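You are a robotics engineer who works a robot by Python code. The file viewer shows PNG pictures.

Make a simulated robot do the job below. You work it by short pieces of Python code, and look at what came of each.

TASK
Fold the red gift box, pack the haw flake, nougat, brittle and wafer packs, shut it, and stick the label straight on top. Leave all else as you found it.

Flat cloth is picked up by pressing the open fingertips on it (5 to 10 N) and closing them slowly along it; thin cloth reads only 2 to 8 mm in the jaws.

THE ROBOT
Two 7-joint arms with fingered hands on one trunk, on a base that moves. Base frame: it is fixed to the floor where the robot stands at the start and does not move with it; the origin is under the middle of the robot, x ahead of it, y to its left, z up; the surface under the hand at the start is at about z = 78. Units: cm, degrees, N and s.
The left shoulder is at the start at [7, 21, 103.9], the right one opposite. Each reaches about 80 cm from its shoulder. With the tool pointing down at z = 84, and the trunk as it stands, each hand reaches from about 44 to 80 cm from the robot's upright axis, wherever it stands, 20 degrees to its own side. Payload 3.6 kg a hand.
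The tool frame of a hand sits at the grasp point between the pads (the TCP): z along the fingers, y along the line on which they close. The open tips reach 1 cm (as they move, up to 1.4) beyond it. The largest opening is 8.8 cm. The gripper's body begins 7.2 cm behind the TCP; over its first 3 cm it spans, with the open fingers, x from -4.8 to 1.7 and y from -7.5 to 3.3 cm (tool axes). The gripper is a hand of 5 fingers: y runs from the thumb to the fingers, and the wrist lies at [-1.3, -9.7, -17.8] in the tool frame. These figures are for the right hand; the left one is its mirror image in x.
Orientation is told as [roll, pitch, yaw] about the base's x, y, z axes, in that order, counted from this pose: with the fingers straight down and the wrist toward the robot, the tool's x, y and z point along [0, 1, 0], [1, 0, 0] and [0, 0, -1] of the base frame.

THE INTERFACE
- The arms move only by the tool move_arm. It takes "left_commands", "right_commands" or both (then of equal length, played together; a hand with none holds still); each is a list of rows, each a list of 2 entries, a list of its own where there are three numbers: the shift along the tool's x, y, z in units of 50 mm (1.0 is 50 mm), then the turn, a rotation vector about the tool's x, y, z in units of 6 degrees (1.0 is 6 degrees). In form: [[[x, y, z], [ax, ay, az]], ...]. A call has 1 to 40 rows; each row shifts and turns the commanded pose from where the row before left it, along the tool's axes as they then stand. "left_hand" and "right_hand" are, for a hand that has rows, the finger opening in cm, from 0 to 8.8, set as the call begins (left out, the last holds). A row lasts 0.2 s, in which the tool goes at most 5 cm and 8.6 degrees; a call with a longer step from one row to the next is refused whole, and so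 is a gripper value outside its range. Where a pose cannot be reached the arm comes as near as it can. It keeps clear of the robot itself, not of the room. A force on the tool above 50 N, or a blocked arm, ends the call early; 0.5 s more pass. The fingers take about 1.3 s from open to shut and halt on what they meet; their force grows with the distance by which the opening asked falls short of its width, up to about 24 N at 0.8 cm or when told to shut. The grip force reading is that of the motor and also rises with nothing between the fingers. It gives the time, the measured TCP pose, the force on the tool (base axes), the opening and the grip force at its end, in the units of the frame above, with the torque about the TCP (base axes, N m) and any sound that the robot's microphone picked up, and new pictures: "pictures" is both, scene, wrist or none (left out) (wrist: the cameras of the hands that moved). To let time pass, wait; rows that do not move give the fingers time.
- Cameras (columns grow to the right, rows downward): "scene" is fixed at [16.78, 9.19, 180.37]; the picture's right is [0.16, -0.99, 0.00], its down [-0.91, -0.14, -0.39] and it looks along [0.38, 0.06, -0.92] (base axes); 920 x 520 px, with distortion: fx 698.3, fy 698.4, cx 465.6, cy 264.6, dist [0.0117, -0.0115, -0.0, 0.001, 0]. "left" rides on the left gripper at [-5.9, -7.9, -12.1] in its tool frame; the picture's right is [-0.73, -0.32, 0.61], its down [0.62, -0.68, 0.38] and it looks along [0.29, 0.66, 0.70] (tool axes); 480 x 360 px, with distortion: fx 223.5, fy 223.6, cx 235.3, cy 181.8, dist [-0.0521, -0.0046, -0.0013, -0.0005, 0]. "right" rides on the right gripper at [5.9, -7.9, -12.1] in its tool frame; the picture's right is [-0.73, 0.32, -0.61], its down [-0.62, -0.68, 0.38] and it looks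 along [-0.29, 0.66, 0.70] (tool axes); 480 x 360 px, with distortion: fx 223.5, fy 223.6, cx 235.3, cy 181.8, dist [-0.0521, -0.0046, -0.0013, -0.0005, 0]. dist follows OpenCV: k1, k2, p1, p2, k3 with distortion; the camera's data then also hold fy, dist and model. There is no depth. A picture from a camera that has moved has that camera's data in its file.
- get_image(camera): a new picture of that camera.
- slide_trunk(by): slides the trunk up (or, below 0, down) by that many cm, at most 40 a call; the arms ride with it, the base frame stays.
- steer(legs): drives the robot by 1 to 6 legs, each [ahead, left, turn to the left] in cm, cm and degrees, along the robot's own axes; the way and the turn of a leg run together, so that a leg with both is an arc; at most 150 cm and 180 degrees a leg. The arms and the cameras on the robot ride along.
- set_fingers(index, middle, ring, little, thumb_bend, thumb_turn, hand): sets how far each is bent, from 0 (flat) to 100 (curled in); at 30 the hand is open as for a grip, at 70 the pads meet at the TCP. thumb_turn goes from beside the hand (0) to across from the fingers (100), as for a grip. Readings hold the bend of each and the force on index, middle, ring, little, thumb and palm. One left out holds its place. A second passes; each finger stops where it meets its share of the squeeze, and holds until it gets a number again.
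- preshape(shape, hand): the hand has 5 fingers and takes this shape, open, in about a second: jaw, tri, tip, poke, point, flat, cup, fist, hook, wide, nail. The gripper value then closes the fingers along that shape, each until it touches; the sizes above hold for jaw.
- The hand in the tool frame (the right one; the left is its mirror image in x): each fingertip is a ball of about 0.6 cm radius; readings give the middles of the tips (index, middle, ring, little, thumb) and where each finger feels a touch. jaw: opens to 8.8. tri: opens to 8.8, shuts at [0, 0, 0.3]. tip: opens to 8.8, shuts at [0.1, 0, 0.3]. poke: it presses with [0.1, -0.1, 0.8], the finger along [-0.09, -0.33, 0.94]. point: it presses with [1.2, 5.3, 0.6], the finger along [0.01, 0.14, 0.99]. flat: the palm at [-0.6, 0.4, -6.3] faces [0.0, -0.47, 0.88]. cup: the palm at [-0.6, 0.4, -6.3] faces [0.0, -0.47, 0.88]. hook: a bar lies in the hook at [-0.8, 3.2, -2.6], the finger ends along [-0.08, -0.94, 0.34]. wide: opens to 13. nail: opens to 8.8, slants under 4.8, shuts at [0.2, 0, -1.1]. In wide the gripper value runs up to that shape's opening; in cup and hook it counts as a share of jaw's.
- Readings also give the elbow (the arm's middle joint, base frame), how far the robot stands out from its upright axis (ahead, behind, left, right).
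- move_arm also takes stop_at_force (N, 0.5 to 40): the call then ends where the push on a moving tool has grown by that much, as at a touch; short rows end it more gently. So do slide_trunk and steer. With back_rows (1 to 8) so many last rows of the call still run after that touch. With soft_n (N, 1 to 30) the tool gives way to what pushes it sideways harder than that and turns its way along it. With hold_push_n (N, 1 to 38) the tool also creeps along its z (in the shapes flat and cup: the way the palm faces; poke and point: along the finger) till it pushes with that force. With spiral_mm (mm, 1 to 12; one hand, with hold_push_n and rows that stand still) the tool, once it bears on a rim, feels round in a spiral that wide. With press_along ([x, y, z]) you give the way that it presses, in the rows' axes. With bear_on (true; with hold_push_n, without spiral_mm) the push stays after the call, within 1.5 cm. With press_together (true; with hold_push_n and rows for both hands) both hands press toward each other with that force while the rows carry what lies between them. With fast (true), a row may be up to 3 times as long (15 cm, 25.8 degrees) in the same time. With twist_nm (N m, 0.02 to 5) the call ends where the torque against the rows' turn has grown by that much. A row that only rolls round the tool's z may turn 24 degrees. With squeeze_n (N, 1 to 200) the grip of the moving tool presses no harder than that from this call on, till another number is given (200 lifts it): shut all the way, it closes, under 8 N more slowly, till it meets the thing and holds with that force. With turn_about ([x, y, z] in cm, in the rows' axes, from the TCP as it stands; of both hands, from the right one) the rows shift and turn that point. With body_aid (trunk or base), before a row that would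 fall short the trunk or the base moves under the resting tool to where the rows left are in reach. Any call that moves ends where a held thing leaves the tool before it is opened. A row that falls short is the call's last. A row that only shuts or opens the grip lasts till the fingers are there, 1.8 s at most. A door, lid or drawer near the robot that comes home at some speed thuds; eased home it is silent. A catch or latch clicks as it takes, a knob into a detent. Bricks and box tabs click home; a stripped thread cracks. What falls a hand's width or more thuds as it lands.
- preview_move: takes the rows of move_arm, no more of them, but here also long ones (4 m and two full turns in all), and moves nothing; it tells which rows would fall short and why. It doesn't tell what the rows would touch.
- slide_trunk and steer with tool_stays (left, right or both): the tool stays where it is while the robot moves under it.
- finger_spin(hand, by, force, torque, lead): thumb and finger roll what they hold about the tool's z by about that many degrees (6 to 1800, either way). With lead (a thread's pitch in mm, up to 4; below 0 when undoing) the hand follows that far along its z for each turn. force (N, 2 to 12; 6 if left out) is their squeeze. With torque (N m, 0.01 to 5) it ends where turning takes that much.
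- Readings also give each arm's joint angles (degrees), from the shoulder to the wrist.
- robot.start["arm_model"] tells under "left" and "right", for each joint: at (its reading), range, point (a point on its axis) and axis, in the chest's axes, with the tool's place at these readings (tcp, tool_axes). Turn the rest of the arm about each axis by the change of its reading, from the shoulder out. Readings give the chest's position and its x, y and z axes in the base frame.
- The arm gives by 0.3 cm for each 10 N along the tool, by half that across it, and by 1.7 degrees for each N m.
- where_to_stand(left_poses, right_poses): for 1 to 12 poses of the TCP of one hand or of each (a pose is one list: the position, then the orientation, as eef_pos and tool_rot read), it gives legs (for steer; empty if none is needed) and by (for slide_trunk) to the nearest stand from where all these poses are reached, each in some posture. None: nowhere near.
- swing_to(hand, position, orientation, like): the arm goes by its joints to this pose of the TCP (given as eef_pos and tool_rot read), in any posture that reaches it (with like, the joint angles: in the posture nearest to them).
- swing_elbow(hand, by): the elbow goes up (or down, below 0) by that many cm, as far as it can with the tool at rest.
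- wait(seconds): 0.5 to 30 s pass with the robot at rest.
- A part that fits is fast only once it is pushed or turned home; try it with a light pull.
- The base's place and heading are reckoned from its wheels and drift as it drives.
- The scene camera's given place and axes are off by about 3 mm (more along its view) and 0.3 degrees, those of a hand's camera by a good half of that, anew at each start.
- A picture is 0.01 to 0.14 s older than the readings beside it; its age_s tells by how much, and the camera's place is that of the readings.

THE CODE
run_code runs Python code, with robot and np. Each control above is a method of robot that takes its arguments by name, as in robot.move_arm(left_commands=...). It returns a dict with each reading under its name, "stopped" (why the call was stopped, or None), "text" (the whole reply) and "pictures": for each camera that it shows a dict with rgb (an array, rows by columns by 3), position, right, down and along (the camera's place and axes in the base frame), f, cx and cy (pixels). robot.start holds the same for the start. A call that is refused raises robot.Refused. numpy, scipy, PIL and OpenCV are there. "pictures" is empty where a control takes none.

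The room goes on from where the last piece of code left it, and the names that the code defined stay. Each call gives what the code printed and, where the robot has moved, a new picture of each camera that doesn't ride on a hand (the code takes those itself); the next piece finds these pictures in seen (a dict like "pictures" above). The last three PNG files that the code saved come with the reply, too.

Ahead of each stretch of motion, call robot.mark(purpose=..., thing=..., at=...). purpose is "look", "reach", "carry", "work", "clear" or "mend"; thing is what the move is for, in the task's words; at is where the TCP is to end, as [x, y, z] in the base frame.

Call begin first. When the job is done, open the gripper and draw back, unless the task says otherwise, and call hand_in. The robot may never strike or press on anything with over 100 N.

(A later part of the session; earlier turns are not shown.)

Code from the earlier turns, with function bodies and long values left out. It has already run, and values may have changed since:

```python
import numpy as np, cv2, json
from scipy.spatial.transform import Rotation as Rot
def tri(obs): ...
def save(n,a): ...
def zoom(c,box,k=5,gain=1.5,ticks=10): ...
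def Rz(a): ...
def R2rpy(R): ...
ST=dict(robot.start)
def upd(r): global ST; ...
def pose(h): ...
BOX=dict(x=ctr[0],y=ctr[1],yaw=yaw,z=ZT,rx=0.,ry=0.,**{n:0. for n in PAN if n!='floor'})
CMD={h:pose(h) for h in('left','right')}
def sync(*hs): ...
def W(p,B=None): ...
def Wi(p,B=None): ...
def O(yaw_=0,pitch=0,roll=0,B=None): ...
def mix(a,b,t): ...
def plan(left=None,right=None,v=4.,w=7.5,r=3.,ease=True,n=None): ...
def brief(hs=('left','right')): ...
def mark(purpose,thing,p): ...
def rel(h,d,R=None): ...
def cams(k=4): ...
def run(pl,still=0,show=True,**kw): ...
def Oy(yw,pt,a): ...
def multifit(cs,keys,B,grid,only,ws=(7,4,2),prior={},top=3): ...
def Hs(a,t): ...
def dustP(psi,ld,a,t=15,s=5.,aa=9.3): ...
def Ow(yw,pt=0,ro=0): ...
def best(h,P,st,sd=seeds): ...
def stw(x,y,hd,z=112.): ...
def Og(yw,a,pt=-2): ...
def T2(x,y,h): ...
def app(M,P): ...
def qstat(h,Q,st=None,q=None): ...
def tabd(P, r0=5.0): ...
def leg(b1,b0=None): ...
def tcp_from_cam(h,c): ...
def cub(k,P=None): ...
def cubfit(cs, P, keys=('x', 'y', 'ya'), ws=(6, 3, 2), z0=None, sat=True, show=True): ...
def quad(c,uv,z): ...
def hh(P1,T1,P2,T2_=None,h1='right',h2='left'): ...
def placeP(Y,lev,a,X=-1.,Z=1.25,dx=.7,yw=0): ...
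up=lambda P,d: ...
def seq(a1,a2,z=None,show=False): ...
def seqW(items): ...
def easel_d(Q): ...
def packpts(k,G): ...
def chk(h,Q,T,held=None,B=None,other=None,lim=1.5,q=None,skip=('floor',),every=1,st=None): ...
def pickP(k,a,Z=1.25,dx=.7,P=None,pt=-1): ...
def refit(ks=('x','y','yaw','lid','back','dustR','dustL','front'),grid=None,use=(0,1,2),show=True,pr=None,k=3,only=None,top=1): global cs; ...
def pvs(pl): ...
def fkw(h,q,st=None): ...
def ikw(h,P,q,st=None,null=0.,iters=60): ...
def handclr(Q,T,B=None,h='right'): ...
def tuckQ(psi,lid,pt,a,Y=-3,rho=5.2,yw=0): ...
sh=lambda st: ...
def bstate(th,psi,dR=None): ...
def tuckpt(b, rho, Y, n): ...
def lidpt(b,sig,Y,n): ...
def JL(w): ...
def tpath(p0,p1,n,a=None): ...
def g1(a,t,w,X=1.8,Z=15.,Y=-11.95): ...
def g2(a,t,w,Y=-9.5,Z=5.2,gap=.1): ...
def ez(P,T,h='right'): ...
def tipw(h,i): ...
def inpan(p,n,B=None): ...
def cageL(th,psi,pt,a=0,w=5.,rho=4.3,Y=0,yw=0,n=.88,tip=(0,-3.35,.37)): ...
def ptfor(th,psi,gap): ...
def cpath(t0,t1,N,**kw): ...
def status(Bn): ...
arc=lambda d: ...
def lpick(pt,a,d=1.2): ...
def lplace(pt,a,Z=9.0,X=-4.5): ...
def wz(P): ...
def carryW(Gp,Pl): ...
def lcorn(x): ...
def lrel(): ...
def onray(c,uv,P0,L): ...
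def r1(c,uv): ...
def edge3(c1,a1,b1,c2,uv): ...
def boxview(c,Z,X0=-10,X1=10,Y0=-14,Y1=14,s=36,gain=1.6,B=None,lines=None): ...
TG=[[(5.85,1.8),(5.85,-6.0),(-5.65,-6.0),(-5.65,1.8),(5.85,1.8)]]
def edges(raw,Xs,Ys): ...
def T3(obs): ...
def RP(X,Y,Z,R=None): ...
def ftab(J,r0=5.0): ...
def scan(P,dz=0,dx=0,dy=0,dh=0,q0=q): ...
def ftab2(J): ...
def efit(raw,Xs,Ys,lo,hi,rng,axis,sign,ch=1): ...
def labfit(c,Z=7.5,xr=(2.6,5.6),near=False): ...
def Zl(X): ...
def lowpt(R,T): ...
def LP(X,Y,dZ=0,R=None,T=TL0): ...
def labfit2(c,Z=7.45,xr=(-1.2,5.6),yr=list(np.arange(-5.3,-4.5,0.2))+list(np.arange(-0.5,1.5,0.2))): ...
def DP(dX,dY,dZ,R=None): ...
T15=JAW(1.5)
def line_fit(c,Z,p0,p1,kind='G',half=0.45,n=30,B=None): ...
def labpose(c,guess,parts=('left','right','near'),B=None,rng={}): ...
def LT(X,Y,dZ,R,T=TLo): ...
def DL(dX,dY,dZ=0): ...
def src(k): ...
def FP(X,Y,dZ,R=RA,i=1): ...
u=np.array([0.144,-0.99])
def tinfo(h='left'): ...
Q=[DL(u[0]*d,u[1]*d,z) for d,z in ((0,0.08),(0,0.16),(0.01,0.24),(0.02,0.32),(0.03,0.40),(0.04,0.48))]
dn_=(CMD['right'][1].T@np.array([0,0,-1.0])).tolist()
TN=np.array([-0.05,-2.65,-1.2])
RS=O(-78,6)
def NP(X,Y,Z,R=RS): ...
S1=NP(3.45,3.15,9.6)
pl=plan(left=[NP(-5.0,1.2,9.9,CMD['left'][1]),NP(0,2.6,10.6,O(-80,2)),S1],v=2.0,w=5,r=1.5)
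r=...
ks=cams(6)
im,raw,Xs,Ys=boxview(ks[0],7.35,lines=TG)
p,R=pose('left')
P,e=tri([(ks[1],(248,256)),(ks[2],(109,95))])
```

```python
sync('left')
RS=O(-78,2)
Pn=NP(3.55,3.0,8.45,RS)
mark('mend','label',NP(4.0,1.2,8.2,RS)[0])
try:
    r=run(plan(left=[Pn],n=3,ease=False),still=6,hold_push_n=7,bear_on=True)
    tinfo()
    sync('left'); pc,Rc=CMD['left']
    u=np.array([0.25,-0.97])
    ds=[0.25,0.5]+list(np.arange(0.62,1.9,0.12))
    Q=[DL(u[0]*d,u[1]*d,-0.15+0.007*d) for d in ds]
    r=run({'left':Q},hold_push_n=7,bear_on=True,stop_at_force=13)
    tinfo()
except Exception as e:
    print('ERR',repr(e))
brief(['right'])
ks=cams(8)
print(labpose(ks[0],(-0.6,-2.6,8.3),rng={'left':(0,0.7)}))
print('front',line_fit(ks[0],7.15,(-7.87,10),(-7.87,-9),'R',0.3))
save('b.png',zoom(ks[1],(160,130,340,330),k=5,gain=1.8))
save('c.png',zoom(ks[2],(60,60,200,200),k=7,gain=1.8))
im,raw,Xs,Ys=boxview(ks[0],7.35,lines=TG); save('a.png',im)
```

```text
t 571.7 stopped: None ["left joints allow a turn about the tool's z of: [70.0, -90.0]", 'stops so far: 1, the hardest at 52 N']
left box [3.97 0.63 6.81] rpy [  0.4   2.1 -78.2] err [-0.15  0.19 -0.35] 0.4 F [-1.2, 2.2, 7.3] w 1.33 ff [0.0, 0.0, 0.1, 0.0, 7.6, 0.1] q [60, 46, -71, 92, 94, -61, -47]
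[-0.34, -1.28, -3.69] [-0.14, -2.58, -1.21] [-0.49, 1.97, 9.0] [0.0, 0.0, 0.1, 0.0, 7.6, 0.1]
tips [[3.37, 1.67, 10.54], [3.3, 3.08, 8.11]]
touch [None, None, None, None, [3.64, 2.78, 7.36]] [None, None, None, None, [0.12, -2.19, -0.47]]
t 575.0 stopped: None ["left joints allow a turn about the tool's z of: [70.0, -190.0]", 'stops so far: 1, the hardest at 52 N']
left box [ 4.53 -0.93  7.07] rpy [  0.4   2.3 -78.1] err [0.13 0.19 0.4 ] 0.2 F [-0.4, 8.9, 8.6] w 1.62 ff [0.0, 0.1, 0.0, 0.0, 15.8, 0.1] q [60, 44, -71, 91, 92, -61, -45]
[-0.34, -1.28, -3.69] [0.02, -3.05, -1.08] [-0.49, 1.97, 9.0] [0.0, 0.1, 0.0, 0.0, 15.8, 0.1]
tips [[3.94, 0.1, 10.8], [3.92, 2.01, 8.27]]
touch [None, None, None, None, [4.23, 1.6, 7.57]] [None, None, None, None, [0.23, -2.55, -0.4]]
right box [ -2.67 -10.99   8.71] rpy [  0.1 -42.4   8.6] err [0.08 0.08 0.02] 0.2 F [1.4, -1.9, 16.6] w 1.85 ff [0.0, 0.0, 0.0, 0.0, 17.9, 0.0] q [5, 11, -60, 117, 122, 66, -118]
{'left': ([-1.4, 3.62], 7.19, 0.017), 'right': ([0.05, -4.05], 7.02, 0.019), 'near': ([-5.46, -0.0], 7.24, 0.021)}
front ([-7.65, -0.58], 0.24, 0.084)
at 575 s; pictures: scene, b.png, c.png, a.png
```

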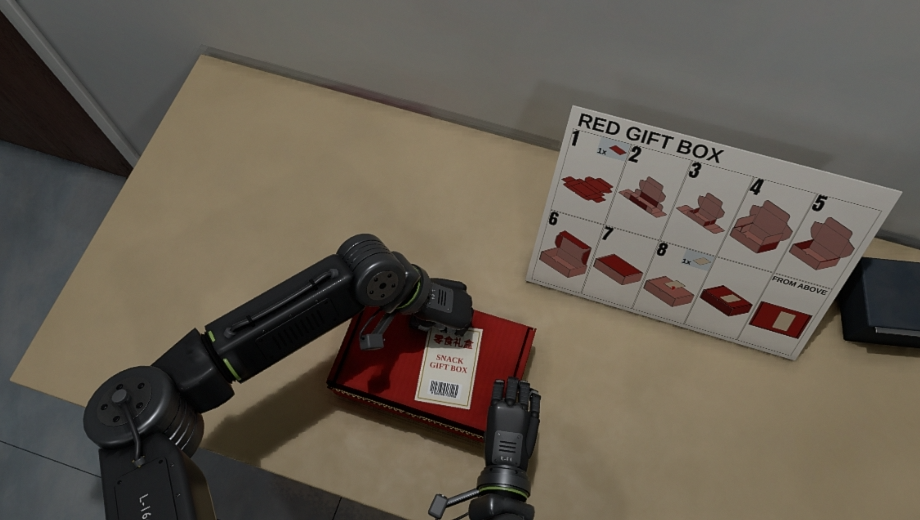

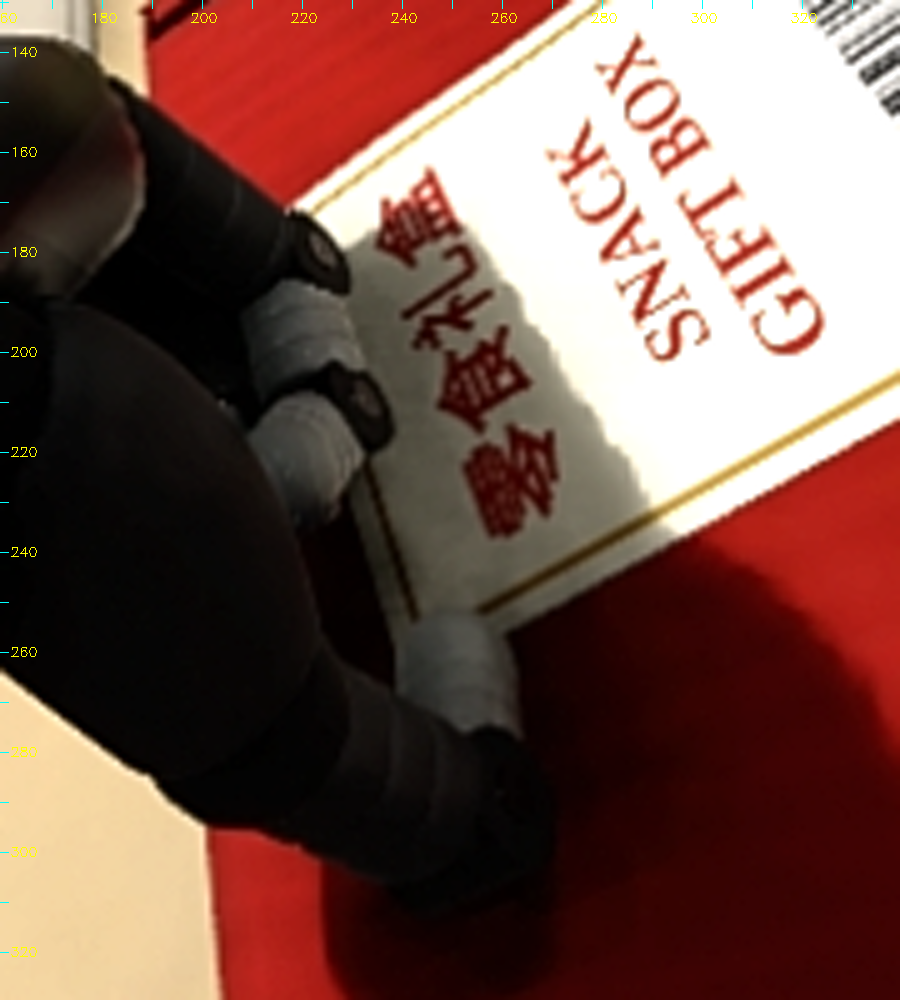

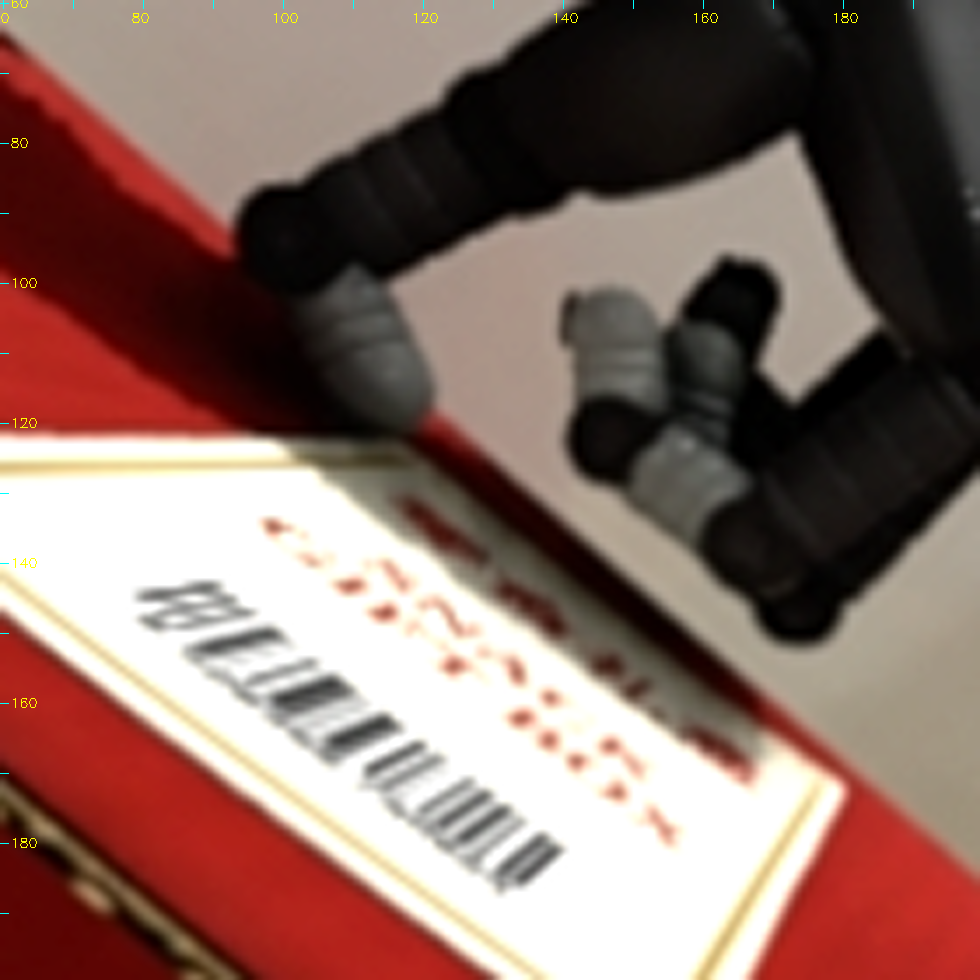

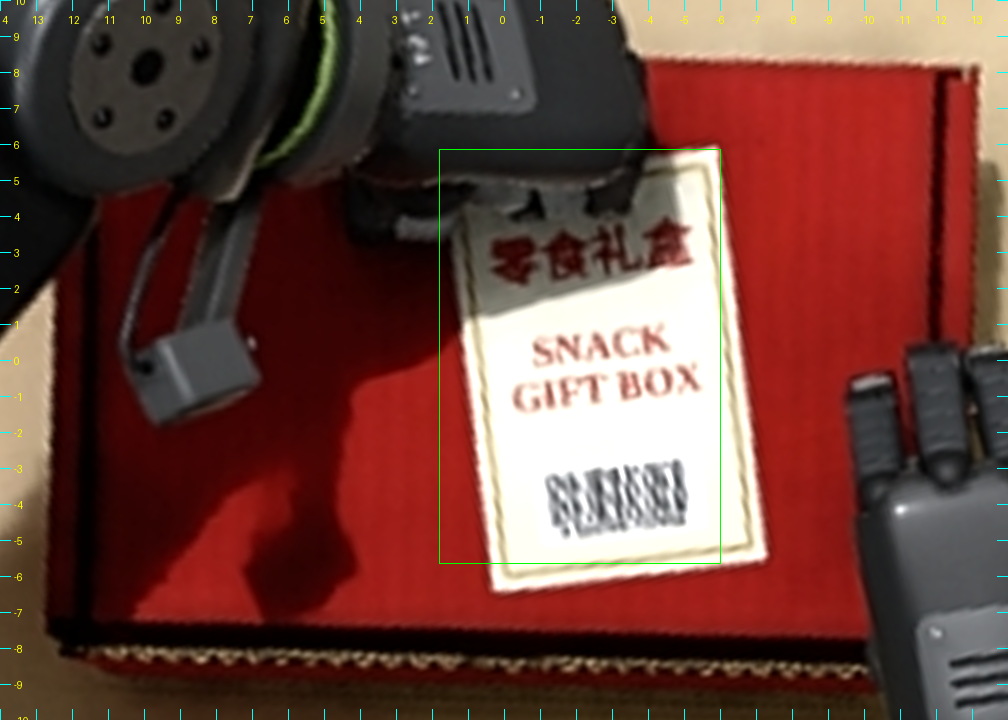

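```python
def fitlid(c,B=None,yb=(-5,-11),yf=(10,-9),xr=(0.8,6),xl=(-7,-2),show=True):
    b=line_fit(c,7.5,(8.05,yb[0]),(8.05,yb[1]),half=0.6); f=line_fit(c,7.15,(-7.6,yf[0]),(-7.75,yf[1]),'R',0.45)
    l=line_fit(c,Zl,(xl[0],11.35),(xl[1],11.35),'R',0.3)
    if show: print('back',b,'front',f,'left',l)
    return b,f,l
b,f,l=fitlid(ks[0])
a=f[1]; 
# lid front edge should read -7.87, left edge 11.52
dX=f[0][0]+f[0][1]*np.tan(np.radians(a))+7.87; dY=l[0][1]-l[0][0]*np.tan(np.radians(a))-11.52
print(a,dX,dY)
o_=W([dX,dY,0]); BOX['x'],BOX['y'],BOX['yaw']=float(o_[0]),float(o_[1]),BOX['yaw']+a
print(line_fit(ks[0],7.15,(-7.87,10),(-7.87,-9),'R',0.3),line_fit(ks[0],7.5,(8.05,-5),(8.05,-11)),line_fit(ks[0],Zl,(1,-11.5),(6,-11.5),'R',0.2))
print(labpose(ks[0],(-0.65,-2.6,8.3),rng={'left':(0,0.7)}))
sync('left','right')
TLn=np.array(ST['left_fingertips'])
for yw,pt in ((30,-42),(45,-40),(55,-38)):
    RR=O(yw,pt); o,i,_=lowpt(RR,T15); Hd=(W([6.0,-11.0,Zl(6)+0.15])-o,RR)
    path=[up(CMD['right'],1.8),(mix(CMD['right'],Hd,0.55)[0]+[0,0,2.0],mix(CMD['right'],Hd,0.55)[1]),up(Hd,0.8)]
    print(yw,pt,hh(Hd,T15,CMD['left'],TLn),hh(Hd,T15,rel('left',(0.3,-1.5,0)),TLn),handclr([up(Hd,1)],T15),qstat('right',plan(right=path,v=2,w=5,r=1.5)['right']+[Hd]),pvs(plan(right=path+[Hd],v=2,w=5,r=1.5)))
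```

```text
back ([8.24, -7.99], -1.4, 0.022) front ([-7.44, 0.66], -1.41, 0.016) left ([-4.45, 11.39], -2.12, 0.024)
-1.41 0.4137546864076569 -0.23953279619079382
([-7.88, 0.88], 0.0, 0.013) ([8.02, -8.02], 0.09, 0.022) ([3.46, -11.51], -0.16, 0.018)
{'left': ([-1.56, 3.83], 8.15, 0.024), 'right': ([-0.13, -3.79], 8.32, 0.021), 'near': ([-5.71, 0.0], 8.22, 0.023)}
30 -42 (5.1, 'index', 'middle') (3.6, 'index', 'middle') (1.0, 0, 'thumb', 'lid') {'minm': 12, 'maxe': np.float64(0.0), 'maxdq': 11, 'end': [44, 30, -80, 109, 151, 52, -97], 'elbz': 86} every row is in reach
45 -40 (4.6, 'index', 'middle') (3.1, 'index', 'middle') (1.0, 0, 'thumb', 'lid') {'minm': 10, 'maxe': np.float64(0.0), 'maxdq': 19, 'end': [77, 31, -116, 107, 148, 44, -64], 'elbz': 86} every row is in reach
55 -38 (4.3, 'index', 'middle') (2.8, 'index', 'middle') (1.0, 0, 'thumb', 'lid') {'minm': 8, 'maxe': np.float64(0.0), 'maxdq': 20, 'end': [80, 33, -118, 103, 139, 30, -56], 'elbz': 86} every row is in reach
at 575 s; pictures: scene
```

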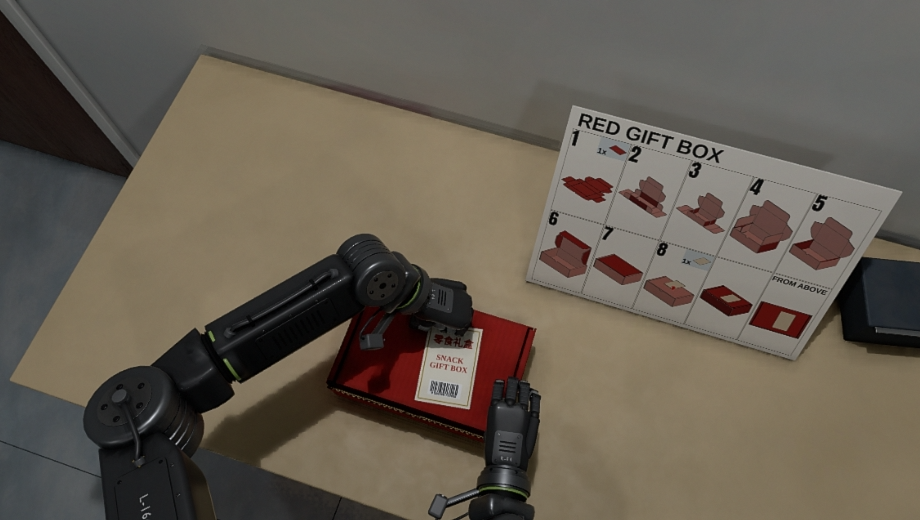

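```python
RR=O(42,-38); o,i,_=lowpt(RR,T15); Hd=(W([5.6,-10.8,Zl(5.6)+0.2])-o,RR)
mid_=mix(CMD['right'],Hd,0.55)
path=[up(CMD['right'],1.9),(mid_[0]+[0,0,2.2],mid_[1]),up(Hd,1.0)]
plr=plan(right=path,v=2,w=5,r=1.5)['right']
Lb=rel('left',(-0.25,0.85,0))
Lq=[mix(CMD['left'],Lb,0.5),Lb]
pl={'left':Lq+[Lb]*len(plr),'right':[CMD['right']]*2+list(plr)}
print(pvs(pl),len(pl['left']))
mark('mend','red gift box',Hd[0])
try:
    r=run(pl)
    print(np.round(Wi(tipw('right',4)),2))
    dn_=(RR.T@np.array([0,0,-1.0])).tolist()
    r=run({'right':[up(Hd,0.8),up(Hd,0.6)]},still=8,hold_push_n=24,bear_on=True,press_along=dn_)
    tinfo('right')
except Exception as e:
    print('ERR',repr(e))
brief(['left'])
ks=cams(6)
print(line_fit(ks[0],7.15,(-7.87,10),(-7.87,-7),'R',0.35),line_fit(ks[0],Zl,(-7,11.5),(-2,11.5),'R',0.3))
print(labpose(ks[0],(-0.65,-2.6,8.3),rng={'left':(0,0.7),'right':(0,0.7)}))
im,raw,Xs,Ys=boxview(ks[0],7.35,lines=TG); save('a.png',im)
save('c.png',np.clip(np.asarray(ks[2]['rgb']).astype(float)*1.3,0,255).astype(np.uint8).repeat(2,0).repeat(2,1))
```

```text
every row is in reach 12
t 578.7 stopped: None ["left joints allow a turn about the tool's z of: [70.0, -190.0]", "right joints allow a turn about the tool's z of: [70.0, -300.0]", 'stops so far: 1, the hardest at 52 N']
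left box [ 4.12 -0.05  6.89] rpy [  0.3   2.  -76.6] err [ 0.18 -0.35 -0.18] 0.3 F [0.1, 0.0, 4.0] w 1.37 ff [0.0, 0.0, 0.0, 0.0, 4.5, 0.0] q [60, 45, -71, 92, 93, -61, -46]
right box [  6.49 -10.02   9.73] rpy [  0.3 -37.5  41.9] err [ 0.18  0.09 -0.58] 0.6 F [0.5, 0.4, -0.5] w 1.31 ff [0.0, 0.1, 0.0, 0.1, 0.1, 0.0] q [50, 34, -83, 109, 164, 39, -103]
[  5.78 -10.64   8.59]
t 581.3 stopped: None ["right joints allow a turn about the tool's z of: [80.0, -290.0]", 'stops so far: 1, the hardest at 52 N']
right box [  6.4  -10.02   8.58] rpy [  0.4 -38.3  42. ] err [ 0.09  0.11 -1.33] 0.5 F [1.3, -3.9, 29.6] w 1.91 ff [0.0, 0.1, 0.0, 0.1, 28.9, 0.1] q [48, 33, -82, 107, 161, 37, -101]
[0.49, 1.22, 0.24] [0.02, -0.58, 0.04] [-3.55, -3.6, 21.05] [0.0, 0.1, 0.0, 0.1, 28.9, 0.1]
tips [[6.89, -8.92, 9.15], [6.06, -10.29, 8.19]]
touch [None, None, None, None, [5.92, -10.03, 7.57]] [None, None, None, None, [0.31, -0.91, 0.57]]
left box [ 3.95 -0.16  6.88] rpy [  0.3   2.  -76.6] err [ 0.   -0.43 -0.19] 0.3 F [0.1, 1.0, 4.0] w 1.4 ff [0.0, 0.0, 0.0, 0.0, 3.7, 0.0] q [60, 45, -71, 91, 93, -61, -46]
([-7.86, 1.57], 0.04, 0.018) ([-4.64, 11.51], -0.69, 0.03)
{'left': ([-1.56, 3.84], 8.19, 0.024), 'right': ([-1.56, -3.79], 8.3, 0.021), 'near': ([-5.7, 0.0], 8.3, 0.022)}
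at 581 s; pictures: scene, a.png, c.png
```

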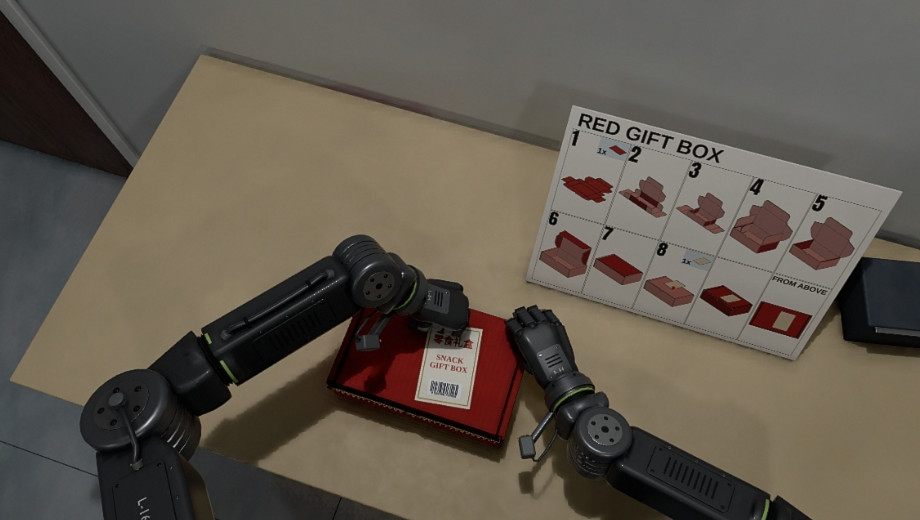

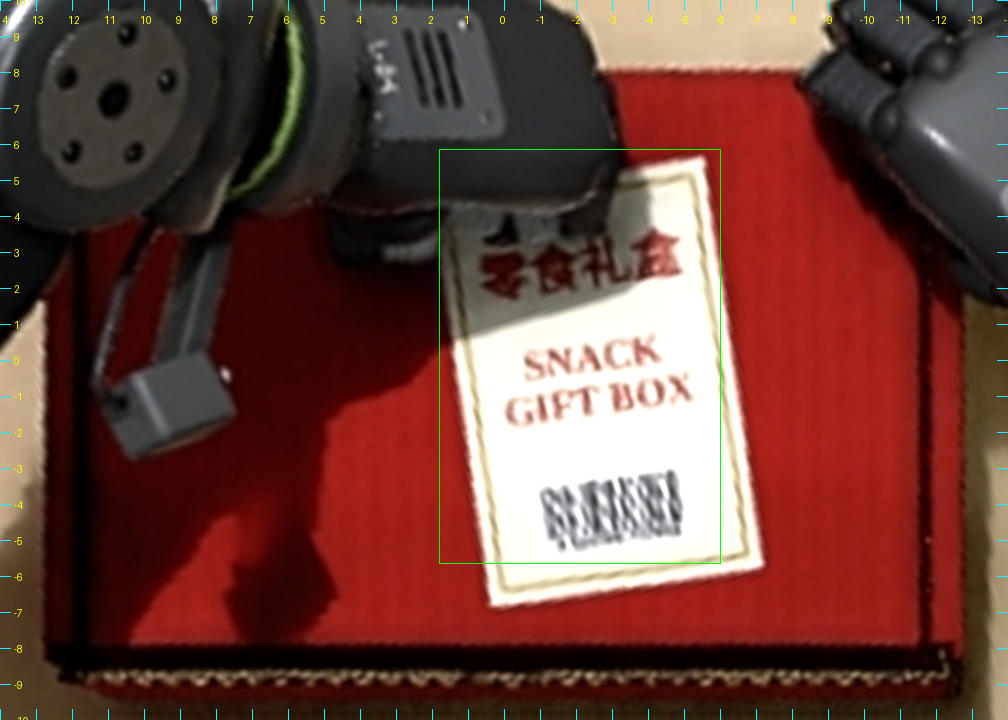

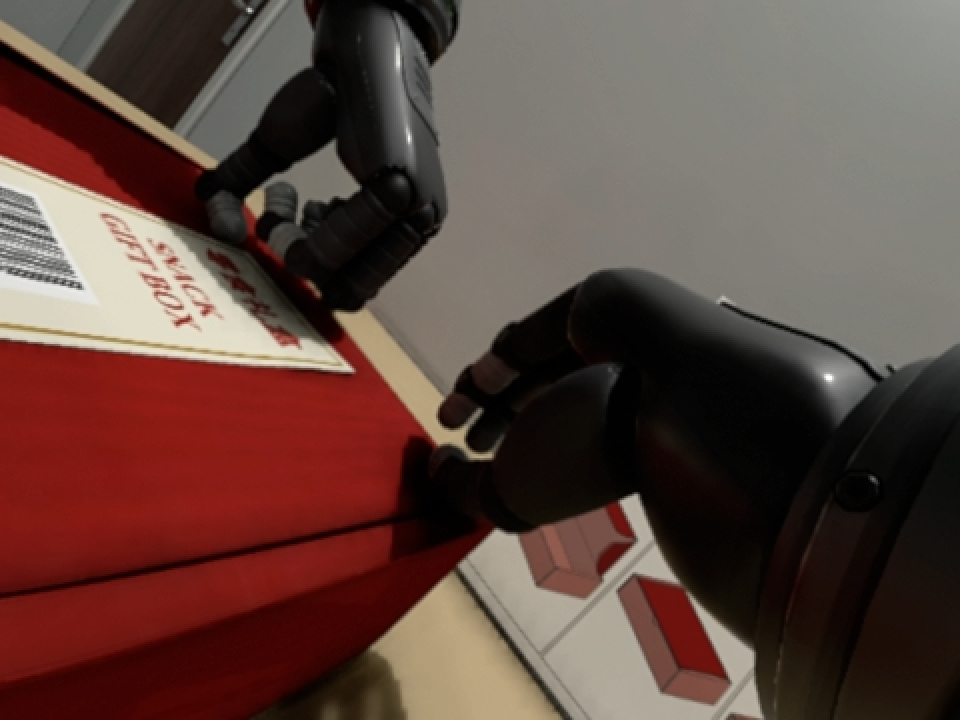

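```python
sync('left'); pc,Rc=CMD['left']
u=np.array([0.12,-0.99])
ds=list(np.arange(0.15,2.3,0.15))
Q=[DL(0,0,-0.05),DL(0,0,-0.08)]+[DL(u[0]*d,u[1]*d,-0.08) for d in ds]
mark('mend','label',Q[-1][0])
try:
    r=run({'left':Q},hold_push_n=8,bear_on=True,stop_at_force=19)
    tinfo(); print(r.get('heard'))
except Exception as e:
    print('ERR',repr(e))
brief(['right'])
ks=cams(8)
print(line_fit(ks[0],7.15,(-7.87,10),(-7.87,-7),'R',0.4),line_fit(ks[0],Zl,(-7,11.5),(-2,11.5),'R',0.3))
print(labpose(ks[0],(-0.65,-2.7,8.0),rng={'left':(0,0.7),'right':(0,0.7)}))
im,raw,Xs,Ys=boxview(ks[0],7.35,lines=TG); save('a.png',im)
save('b.png',zoom(ks[1],(160,130,340,330),k=5,gain=1.8))
save('c.png',zoom(ks[2],(60,60,200,200),k=7,gain=1.8))
```

```text
t 585.5 stopped: stopped in row 17 (left hand): the force on the tool changed by as much as was asked; the commanded pose now lies on the row's line, as far along as the tool got ["left joints allow a turn about the tool's z of: [70.0, -80.0]", 'stops so far: 1, the hardest at 52 N', "stopped in row 17 (left hand): the force on the tool changed by as much as was asked; the commanded pose now lies on the row's line, as far along as the tool got"]
left box [ 4.19 -1.56  7.22] rpy [  0.2   2.5 -76.3] err [0.09 0.82 0.42] 0.6 F [0.4, 9.6, 1.6] w 1.85 ff [0.0, 0.0, 0.0, 0.1, 13.0, 0.0] q [60, 43, -71, 91, 91, -61, -43]
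[-0.34, -1.28, -3.69] [0.0, -3.17, -0.97] [0.71, -0.18, 3.26] [0.0, 0.0, 0.0, 0.1, 13.0, 0.0]
tips [[3.58, -0.56, 10.96], [3.44, 1.47, 8.32]]
touch [None, None, None, None, [3.67, 1.36, 7.51]] [None, None, None, None, [0.19, -2.97, -0.16]]
None
right box [ 6.51 -9.98  9.05] rpy [  0.3 -37.8  41.9] err [ 0.21  0.13 -0.86] 0.3 F [-0.5, -2.0, 25.6] w 1.97 ff [0.0, 0.1, 0.1, 0.0, 25.1, 0.0] q [50, 34, -83, 108, 162, 38, -102]
([-7.83, 1.39], 0.26, 0.022) ([-4.37, 11.4], -0.19, 0.018)
{'left': ([-1.72, 3.6], 6.25, 0.151), 'right': ([-1.56, -4.05], 8.2, 0.027), 'near': ([-5.72, -0.0], 8.42, 0.023)}
at 585 s; pictures: scene, a.png, b.png, c.png
```

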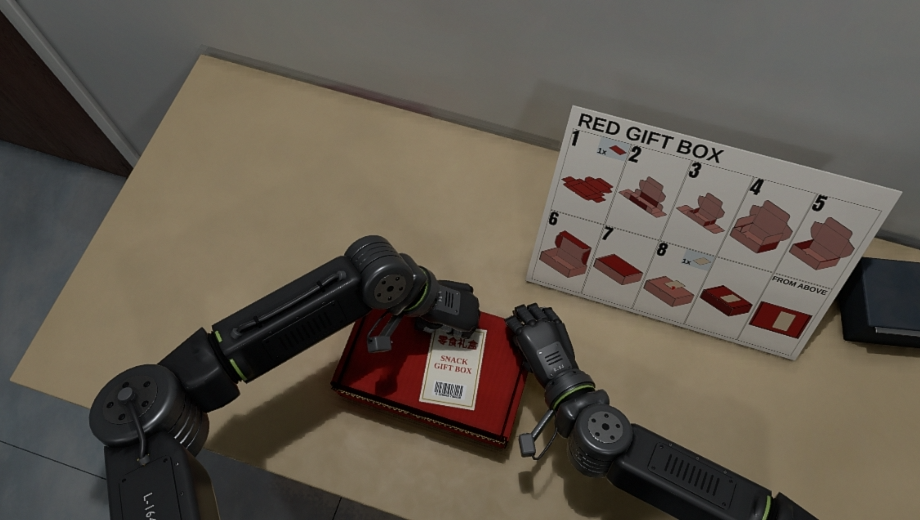

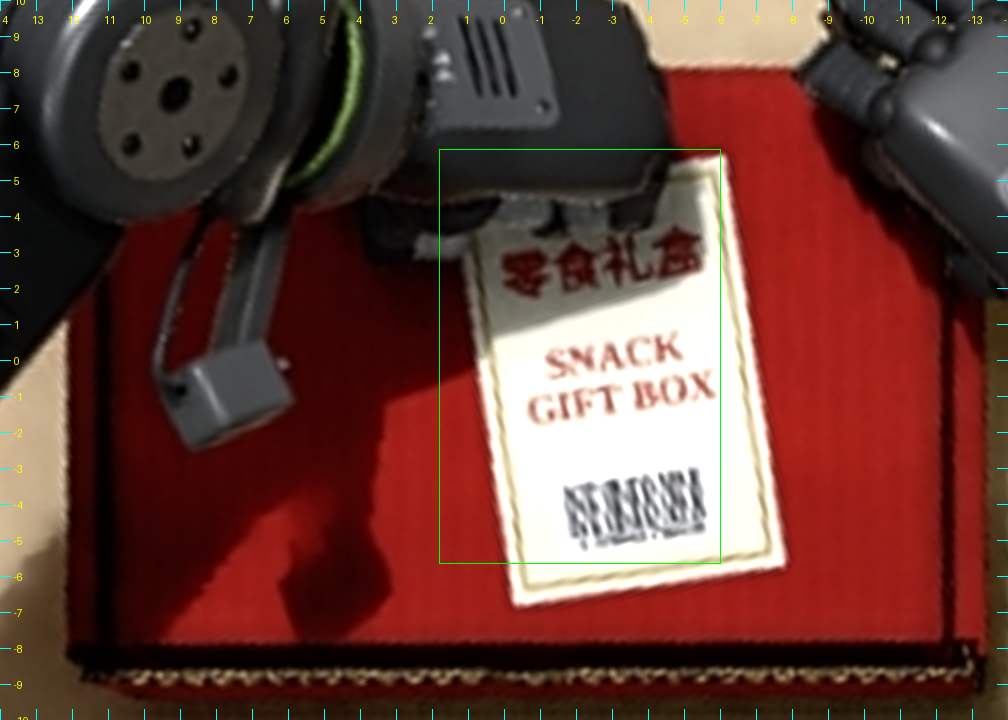

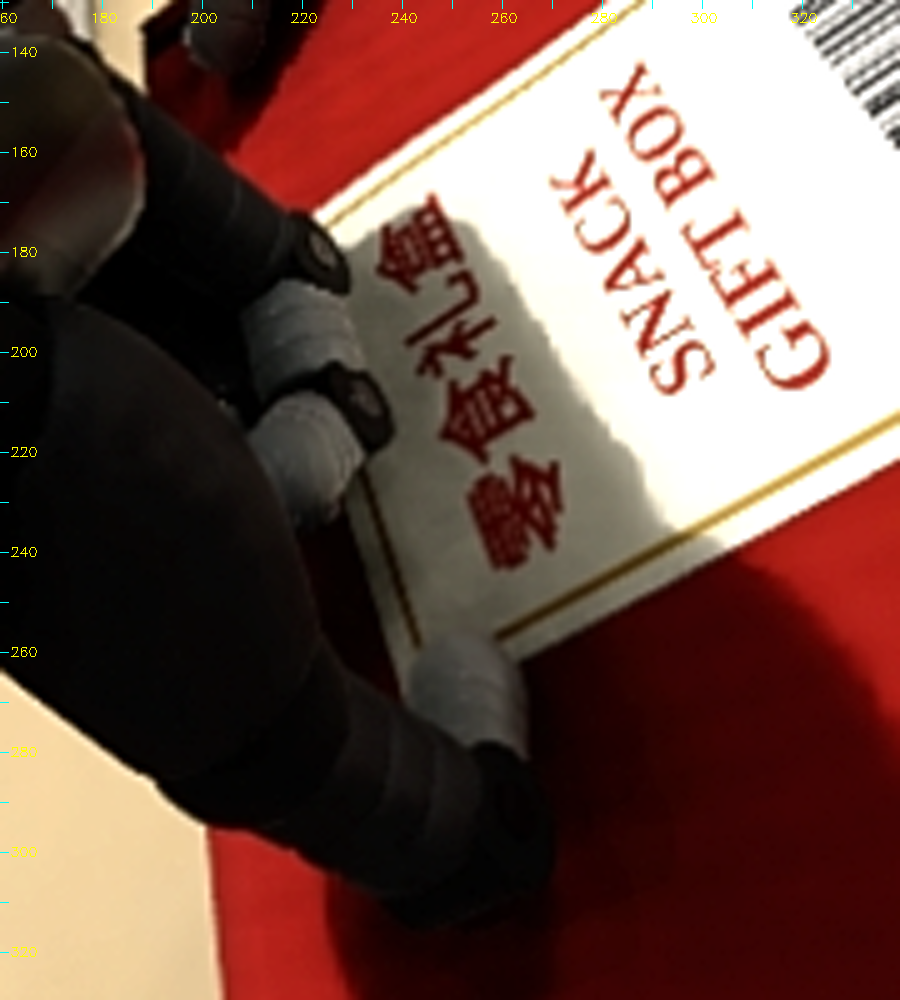

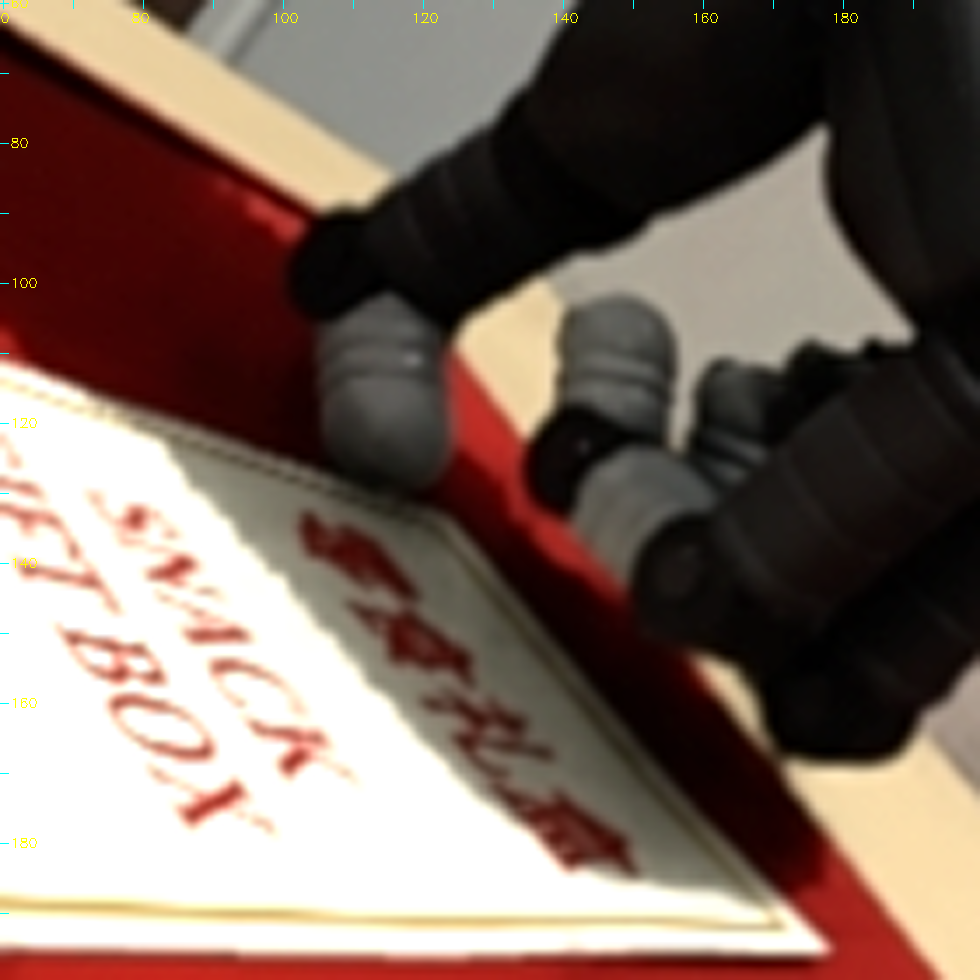

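```python
o_=W([0.03,-0.62,0]); BOX['x'],BOX['y'],BOX['yaw']=float(o_[0]),float(o_[1]),BOX['yaw']+0.2
print(line_fit(ks[0],7.15,(-7.87,10),(-7.87,-7),'R',0.4),line_fit(ks[0],Zl,(-7,11.5),(-2,11.5),'R',0.3))
print(labpose(ks[0],(-0.65,-2.6,8.3),rng={'left':(0,0.7),'right':(0,0.7)}))
sync('left'); pc,Rc=CMD['left']
tn=np.array([0.1,-2.75,-0.2]); qn=pc+Rc@tn
def PRY(dp,d,z):
    R=Rc@Rot.from_rotvec([np.radians(dp),0,0]).as_matrix()
    return (qn+Rz(BOX['yaw'])@np.array([0.12*d,-0.99*d,z])-R@tn,R)
sg=1 if R2rpy(Rz(BOX['yaw']).T@PRY(5,0,0)[1])[1]<2 else -1
Q=[PRY(sg*a,d,z) for a,d,z in ((2.5,0.12,-0.06),(5,0.24,-0.1),(7.5,0.36,-0.1),(9.5,0.42,-0.08),(9.5,0.42,0.1),(9.5,0.43,0.3),(9.5,0.45,0.45))]
print([np.round(R2rpy(Rz(BOX['yaw']).T@P[1]),1).tolist() for P in Q[::3]],pvs({'left':Q}))
mark('mend','label',Q[-1][0])
try:
    r=run({'left':Q})
    tinfo(); print('left_touch' in r,r.get('heard'))
except Exception as e:
    print('ERR',repr(e))
brief(['right'])
ks=cams(6)
im,raw,Xs,Ys=boxview(ks[0],7.35,lines=TG); save('a.png',im)
save('b.png',zoom(ks[1],(160,130,340,330),k=5,gain=1.8))
save('c.png',zoom(ks[2],(60,60,200,200),k=7,gain=1.8))
```

```text
([-7.85, 1.5], 0.07, 0.024) ([-4.38, 11.52], 0.11, 0.044)
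{'left': ([-1.63, 3.84], 8.21, 0.022), 'right': ([-1.56, -3.79], 8.28, 0.024), 'near': ([-5.67, -0.0], 8.3, 0.023)}
[[0.2, 0.0, -76.5], [0.2, -7.0, -76.6], [0.2, -7.0, -76.6]] every row is in reach
t 587.5 stopped: None ["left joints allow a turn about the tool's z of: [80.0, -90.0]", 'stops so far: 1, the hardest at 52 N']
left box [ 4.29 -1.13  7.9 ] rpy [  0.1  -6.8 -76.3] err [ 0.13  0.27 -0.23] 0.3 F [1.4, 10.9, -0.9] w 1.94 ff [0.0, 0.1, 0.1, 0.0, 11.8, 0.1] q [56, 45, -66, 91, 99, -57, -50]
[-0.34, -1.28, -3.69] [-0.03, -3.27, -0.83] [0.71, -0.18, 3.26] [0.0, 0.1, 0.1, 0.0, 11.8, 0.1]
tips [[3.55, 0.45, 11.41], [3.47, 2.12, 8.33]]
touch [None, None, None, None, [3.81, 1.79, 7.69]] [None, None, None, None, [0.22, -2.95, -0.14]]
True None
right box [ 6.26 -9.31  9.  ] rpy [  0.2 -37.7  41.9] err [ 0.04  0.23 -0.91] 0.4 F [-1.6, -1.2, 23.5] w 2.3 ff [0.0, 0.0, 0.0, 0.0, 23.7, 0.0] q [49, 34, -83, 108, 162, 38, -102]
at 588 s; pictures: scene, a.png, b.png, c.png
```

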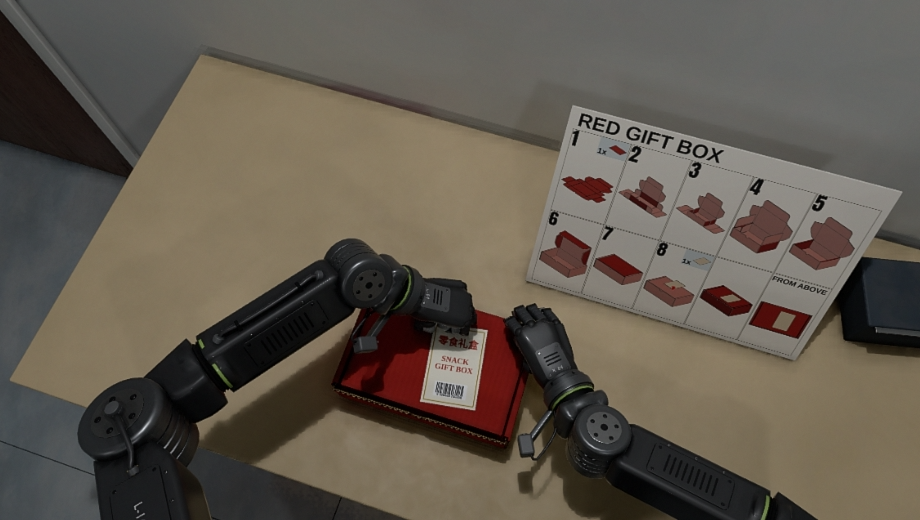

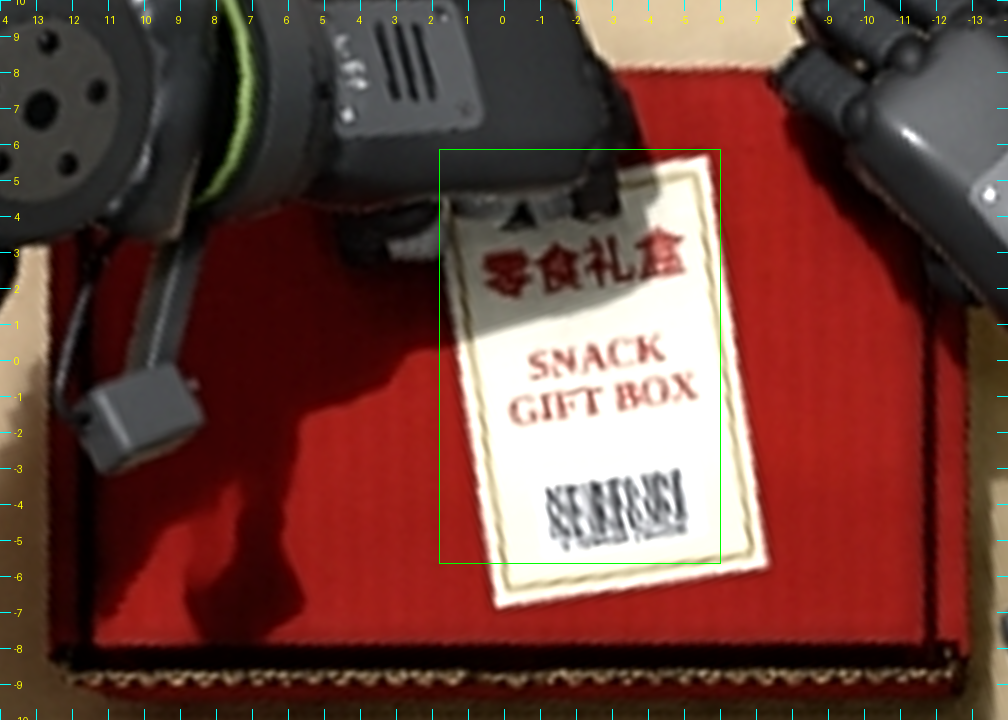

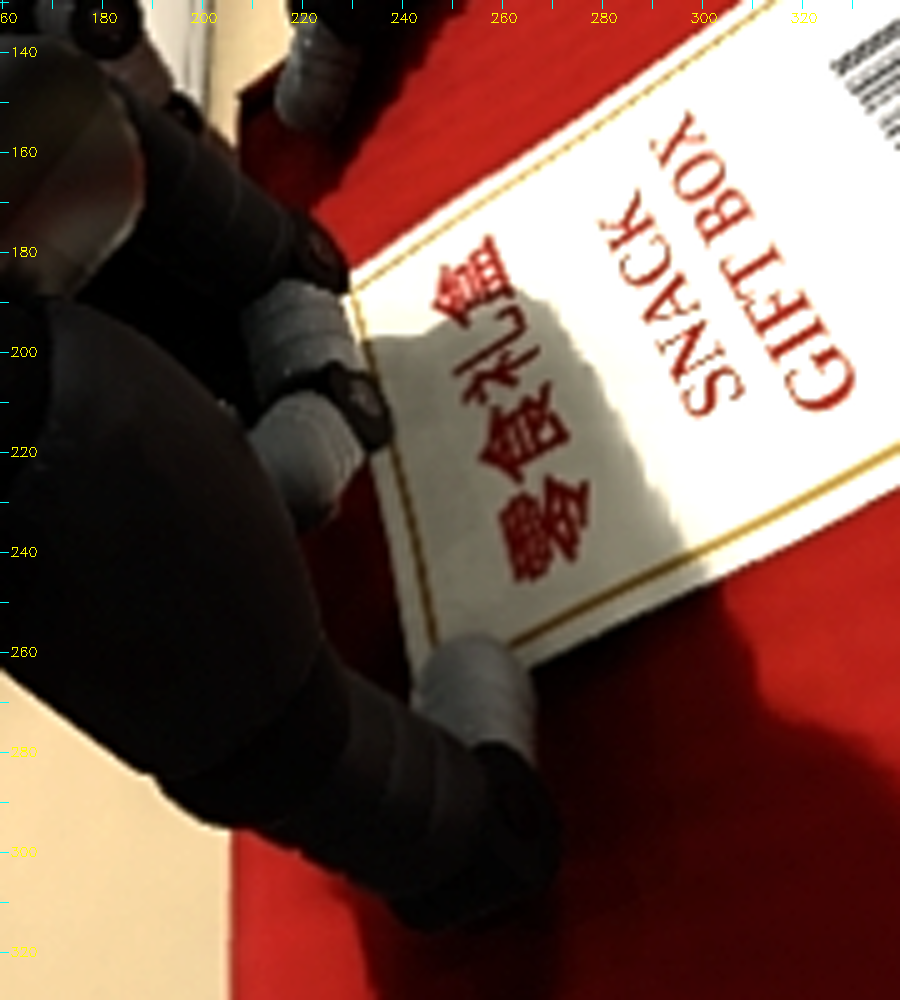

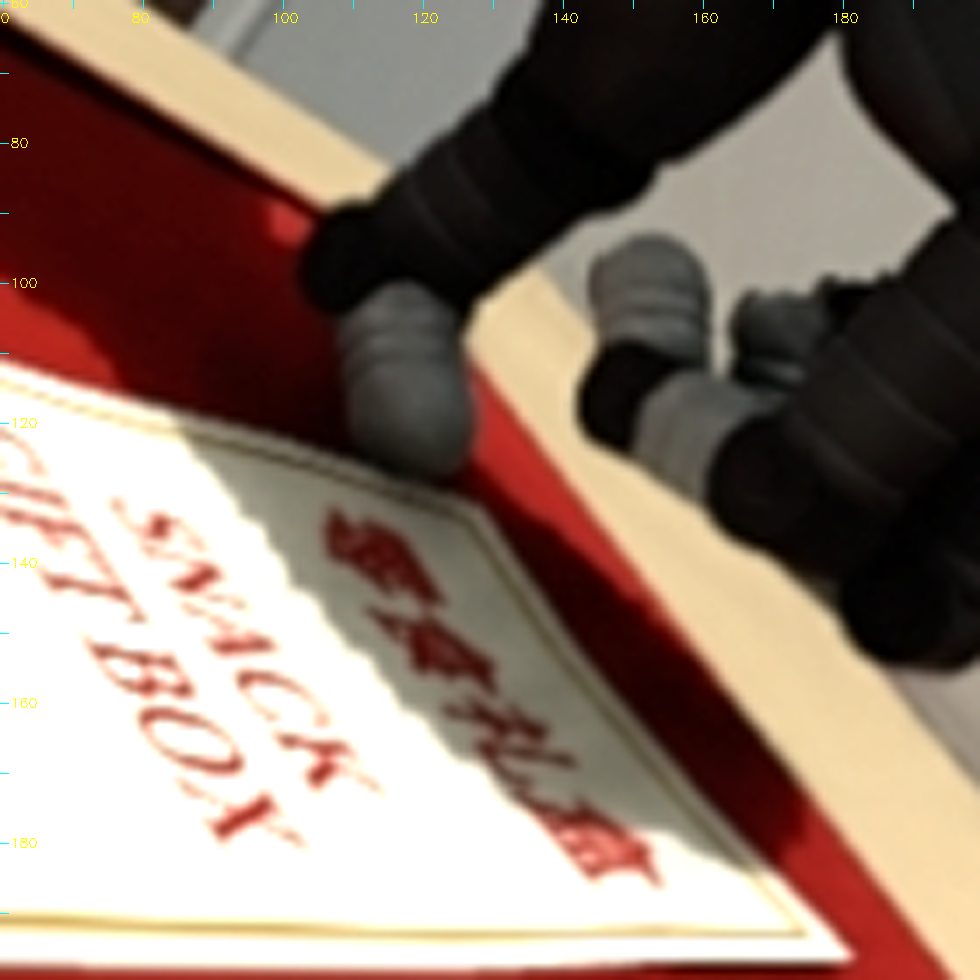

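```python
sync('left')
mark('mend','label',CMD['left'][0]+np.array([0,0,0.9]))
try:
    r=run({'left':[CMD['left']]*2},still=3,left_hand=3.7,squeeze_n=200)
    tinfo(); print('left_touch' in r,ST['left_fingertips'])
except Exception as e:
    print('ERR',repr(e))
ks=cams(4)
save('b.png',zoom(ks[1],(160,130,340,330),k=5,gain=1.8))
save('c.png',zoom(ks[2],(60,60,200,200),k=7,gain=1.8))
```

```text
t 589.6 stopped: None ["left joints allow a turn about the tool's z of: [80.0, -90.0]", 'stops so far: 1, the hardest at 52 N']
left box [ 4.32 -1.78  7.95] rpy [  0.   -6.9 -76.4] err [-0.07 -0.65  0.05] 0.2 F [0.6, -0.1, 0.2] w 3.7 ff [0.1, 0.0, 0.1, 0.1, 0.0, 0.0] q [56, 45, -66, 91, 99, -57, -50]
[-0.07, 2.52, -0.98] [-0.14, -2.56, -1.18] [0.05, 1.6, -0.05] [0.1, 0.0, 0.1, 0.1, 0.0, 0.0]
tips [[4.81, -4.11, 9.22], [3.56, 0.8, 8.81]]
touch [None, None, None, None, [3.84, 1.14, 7.73]] [None, None, None, None, [0.22, -2.95, -0.14]]
False [[-0.07, 2.52, -0.98], [0.77, -0.27, -3.94], [2.09, -0.55, -4.57], [3.06, -0.67, -5.19], [-0.14, -2.56, -1.18]]
at 590 s; pictures: scene, b.png, c.png
```

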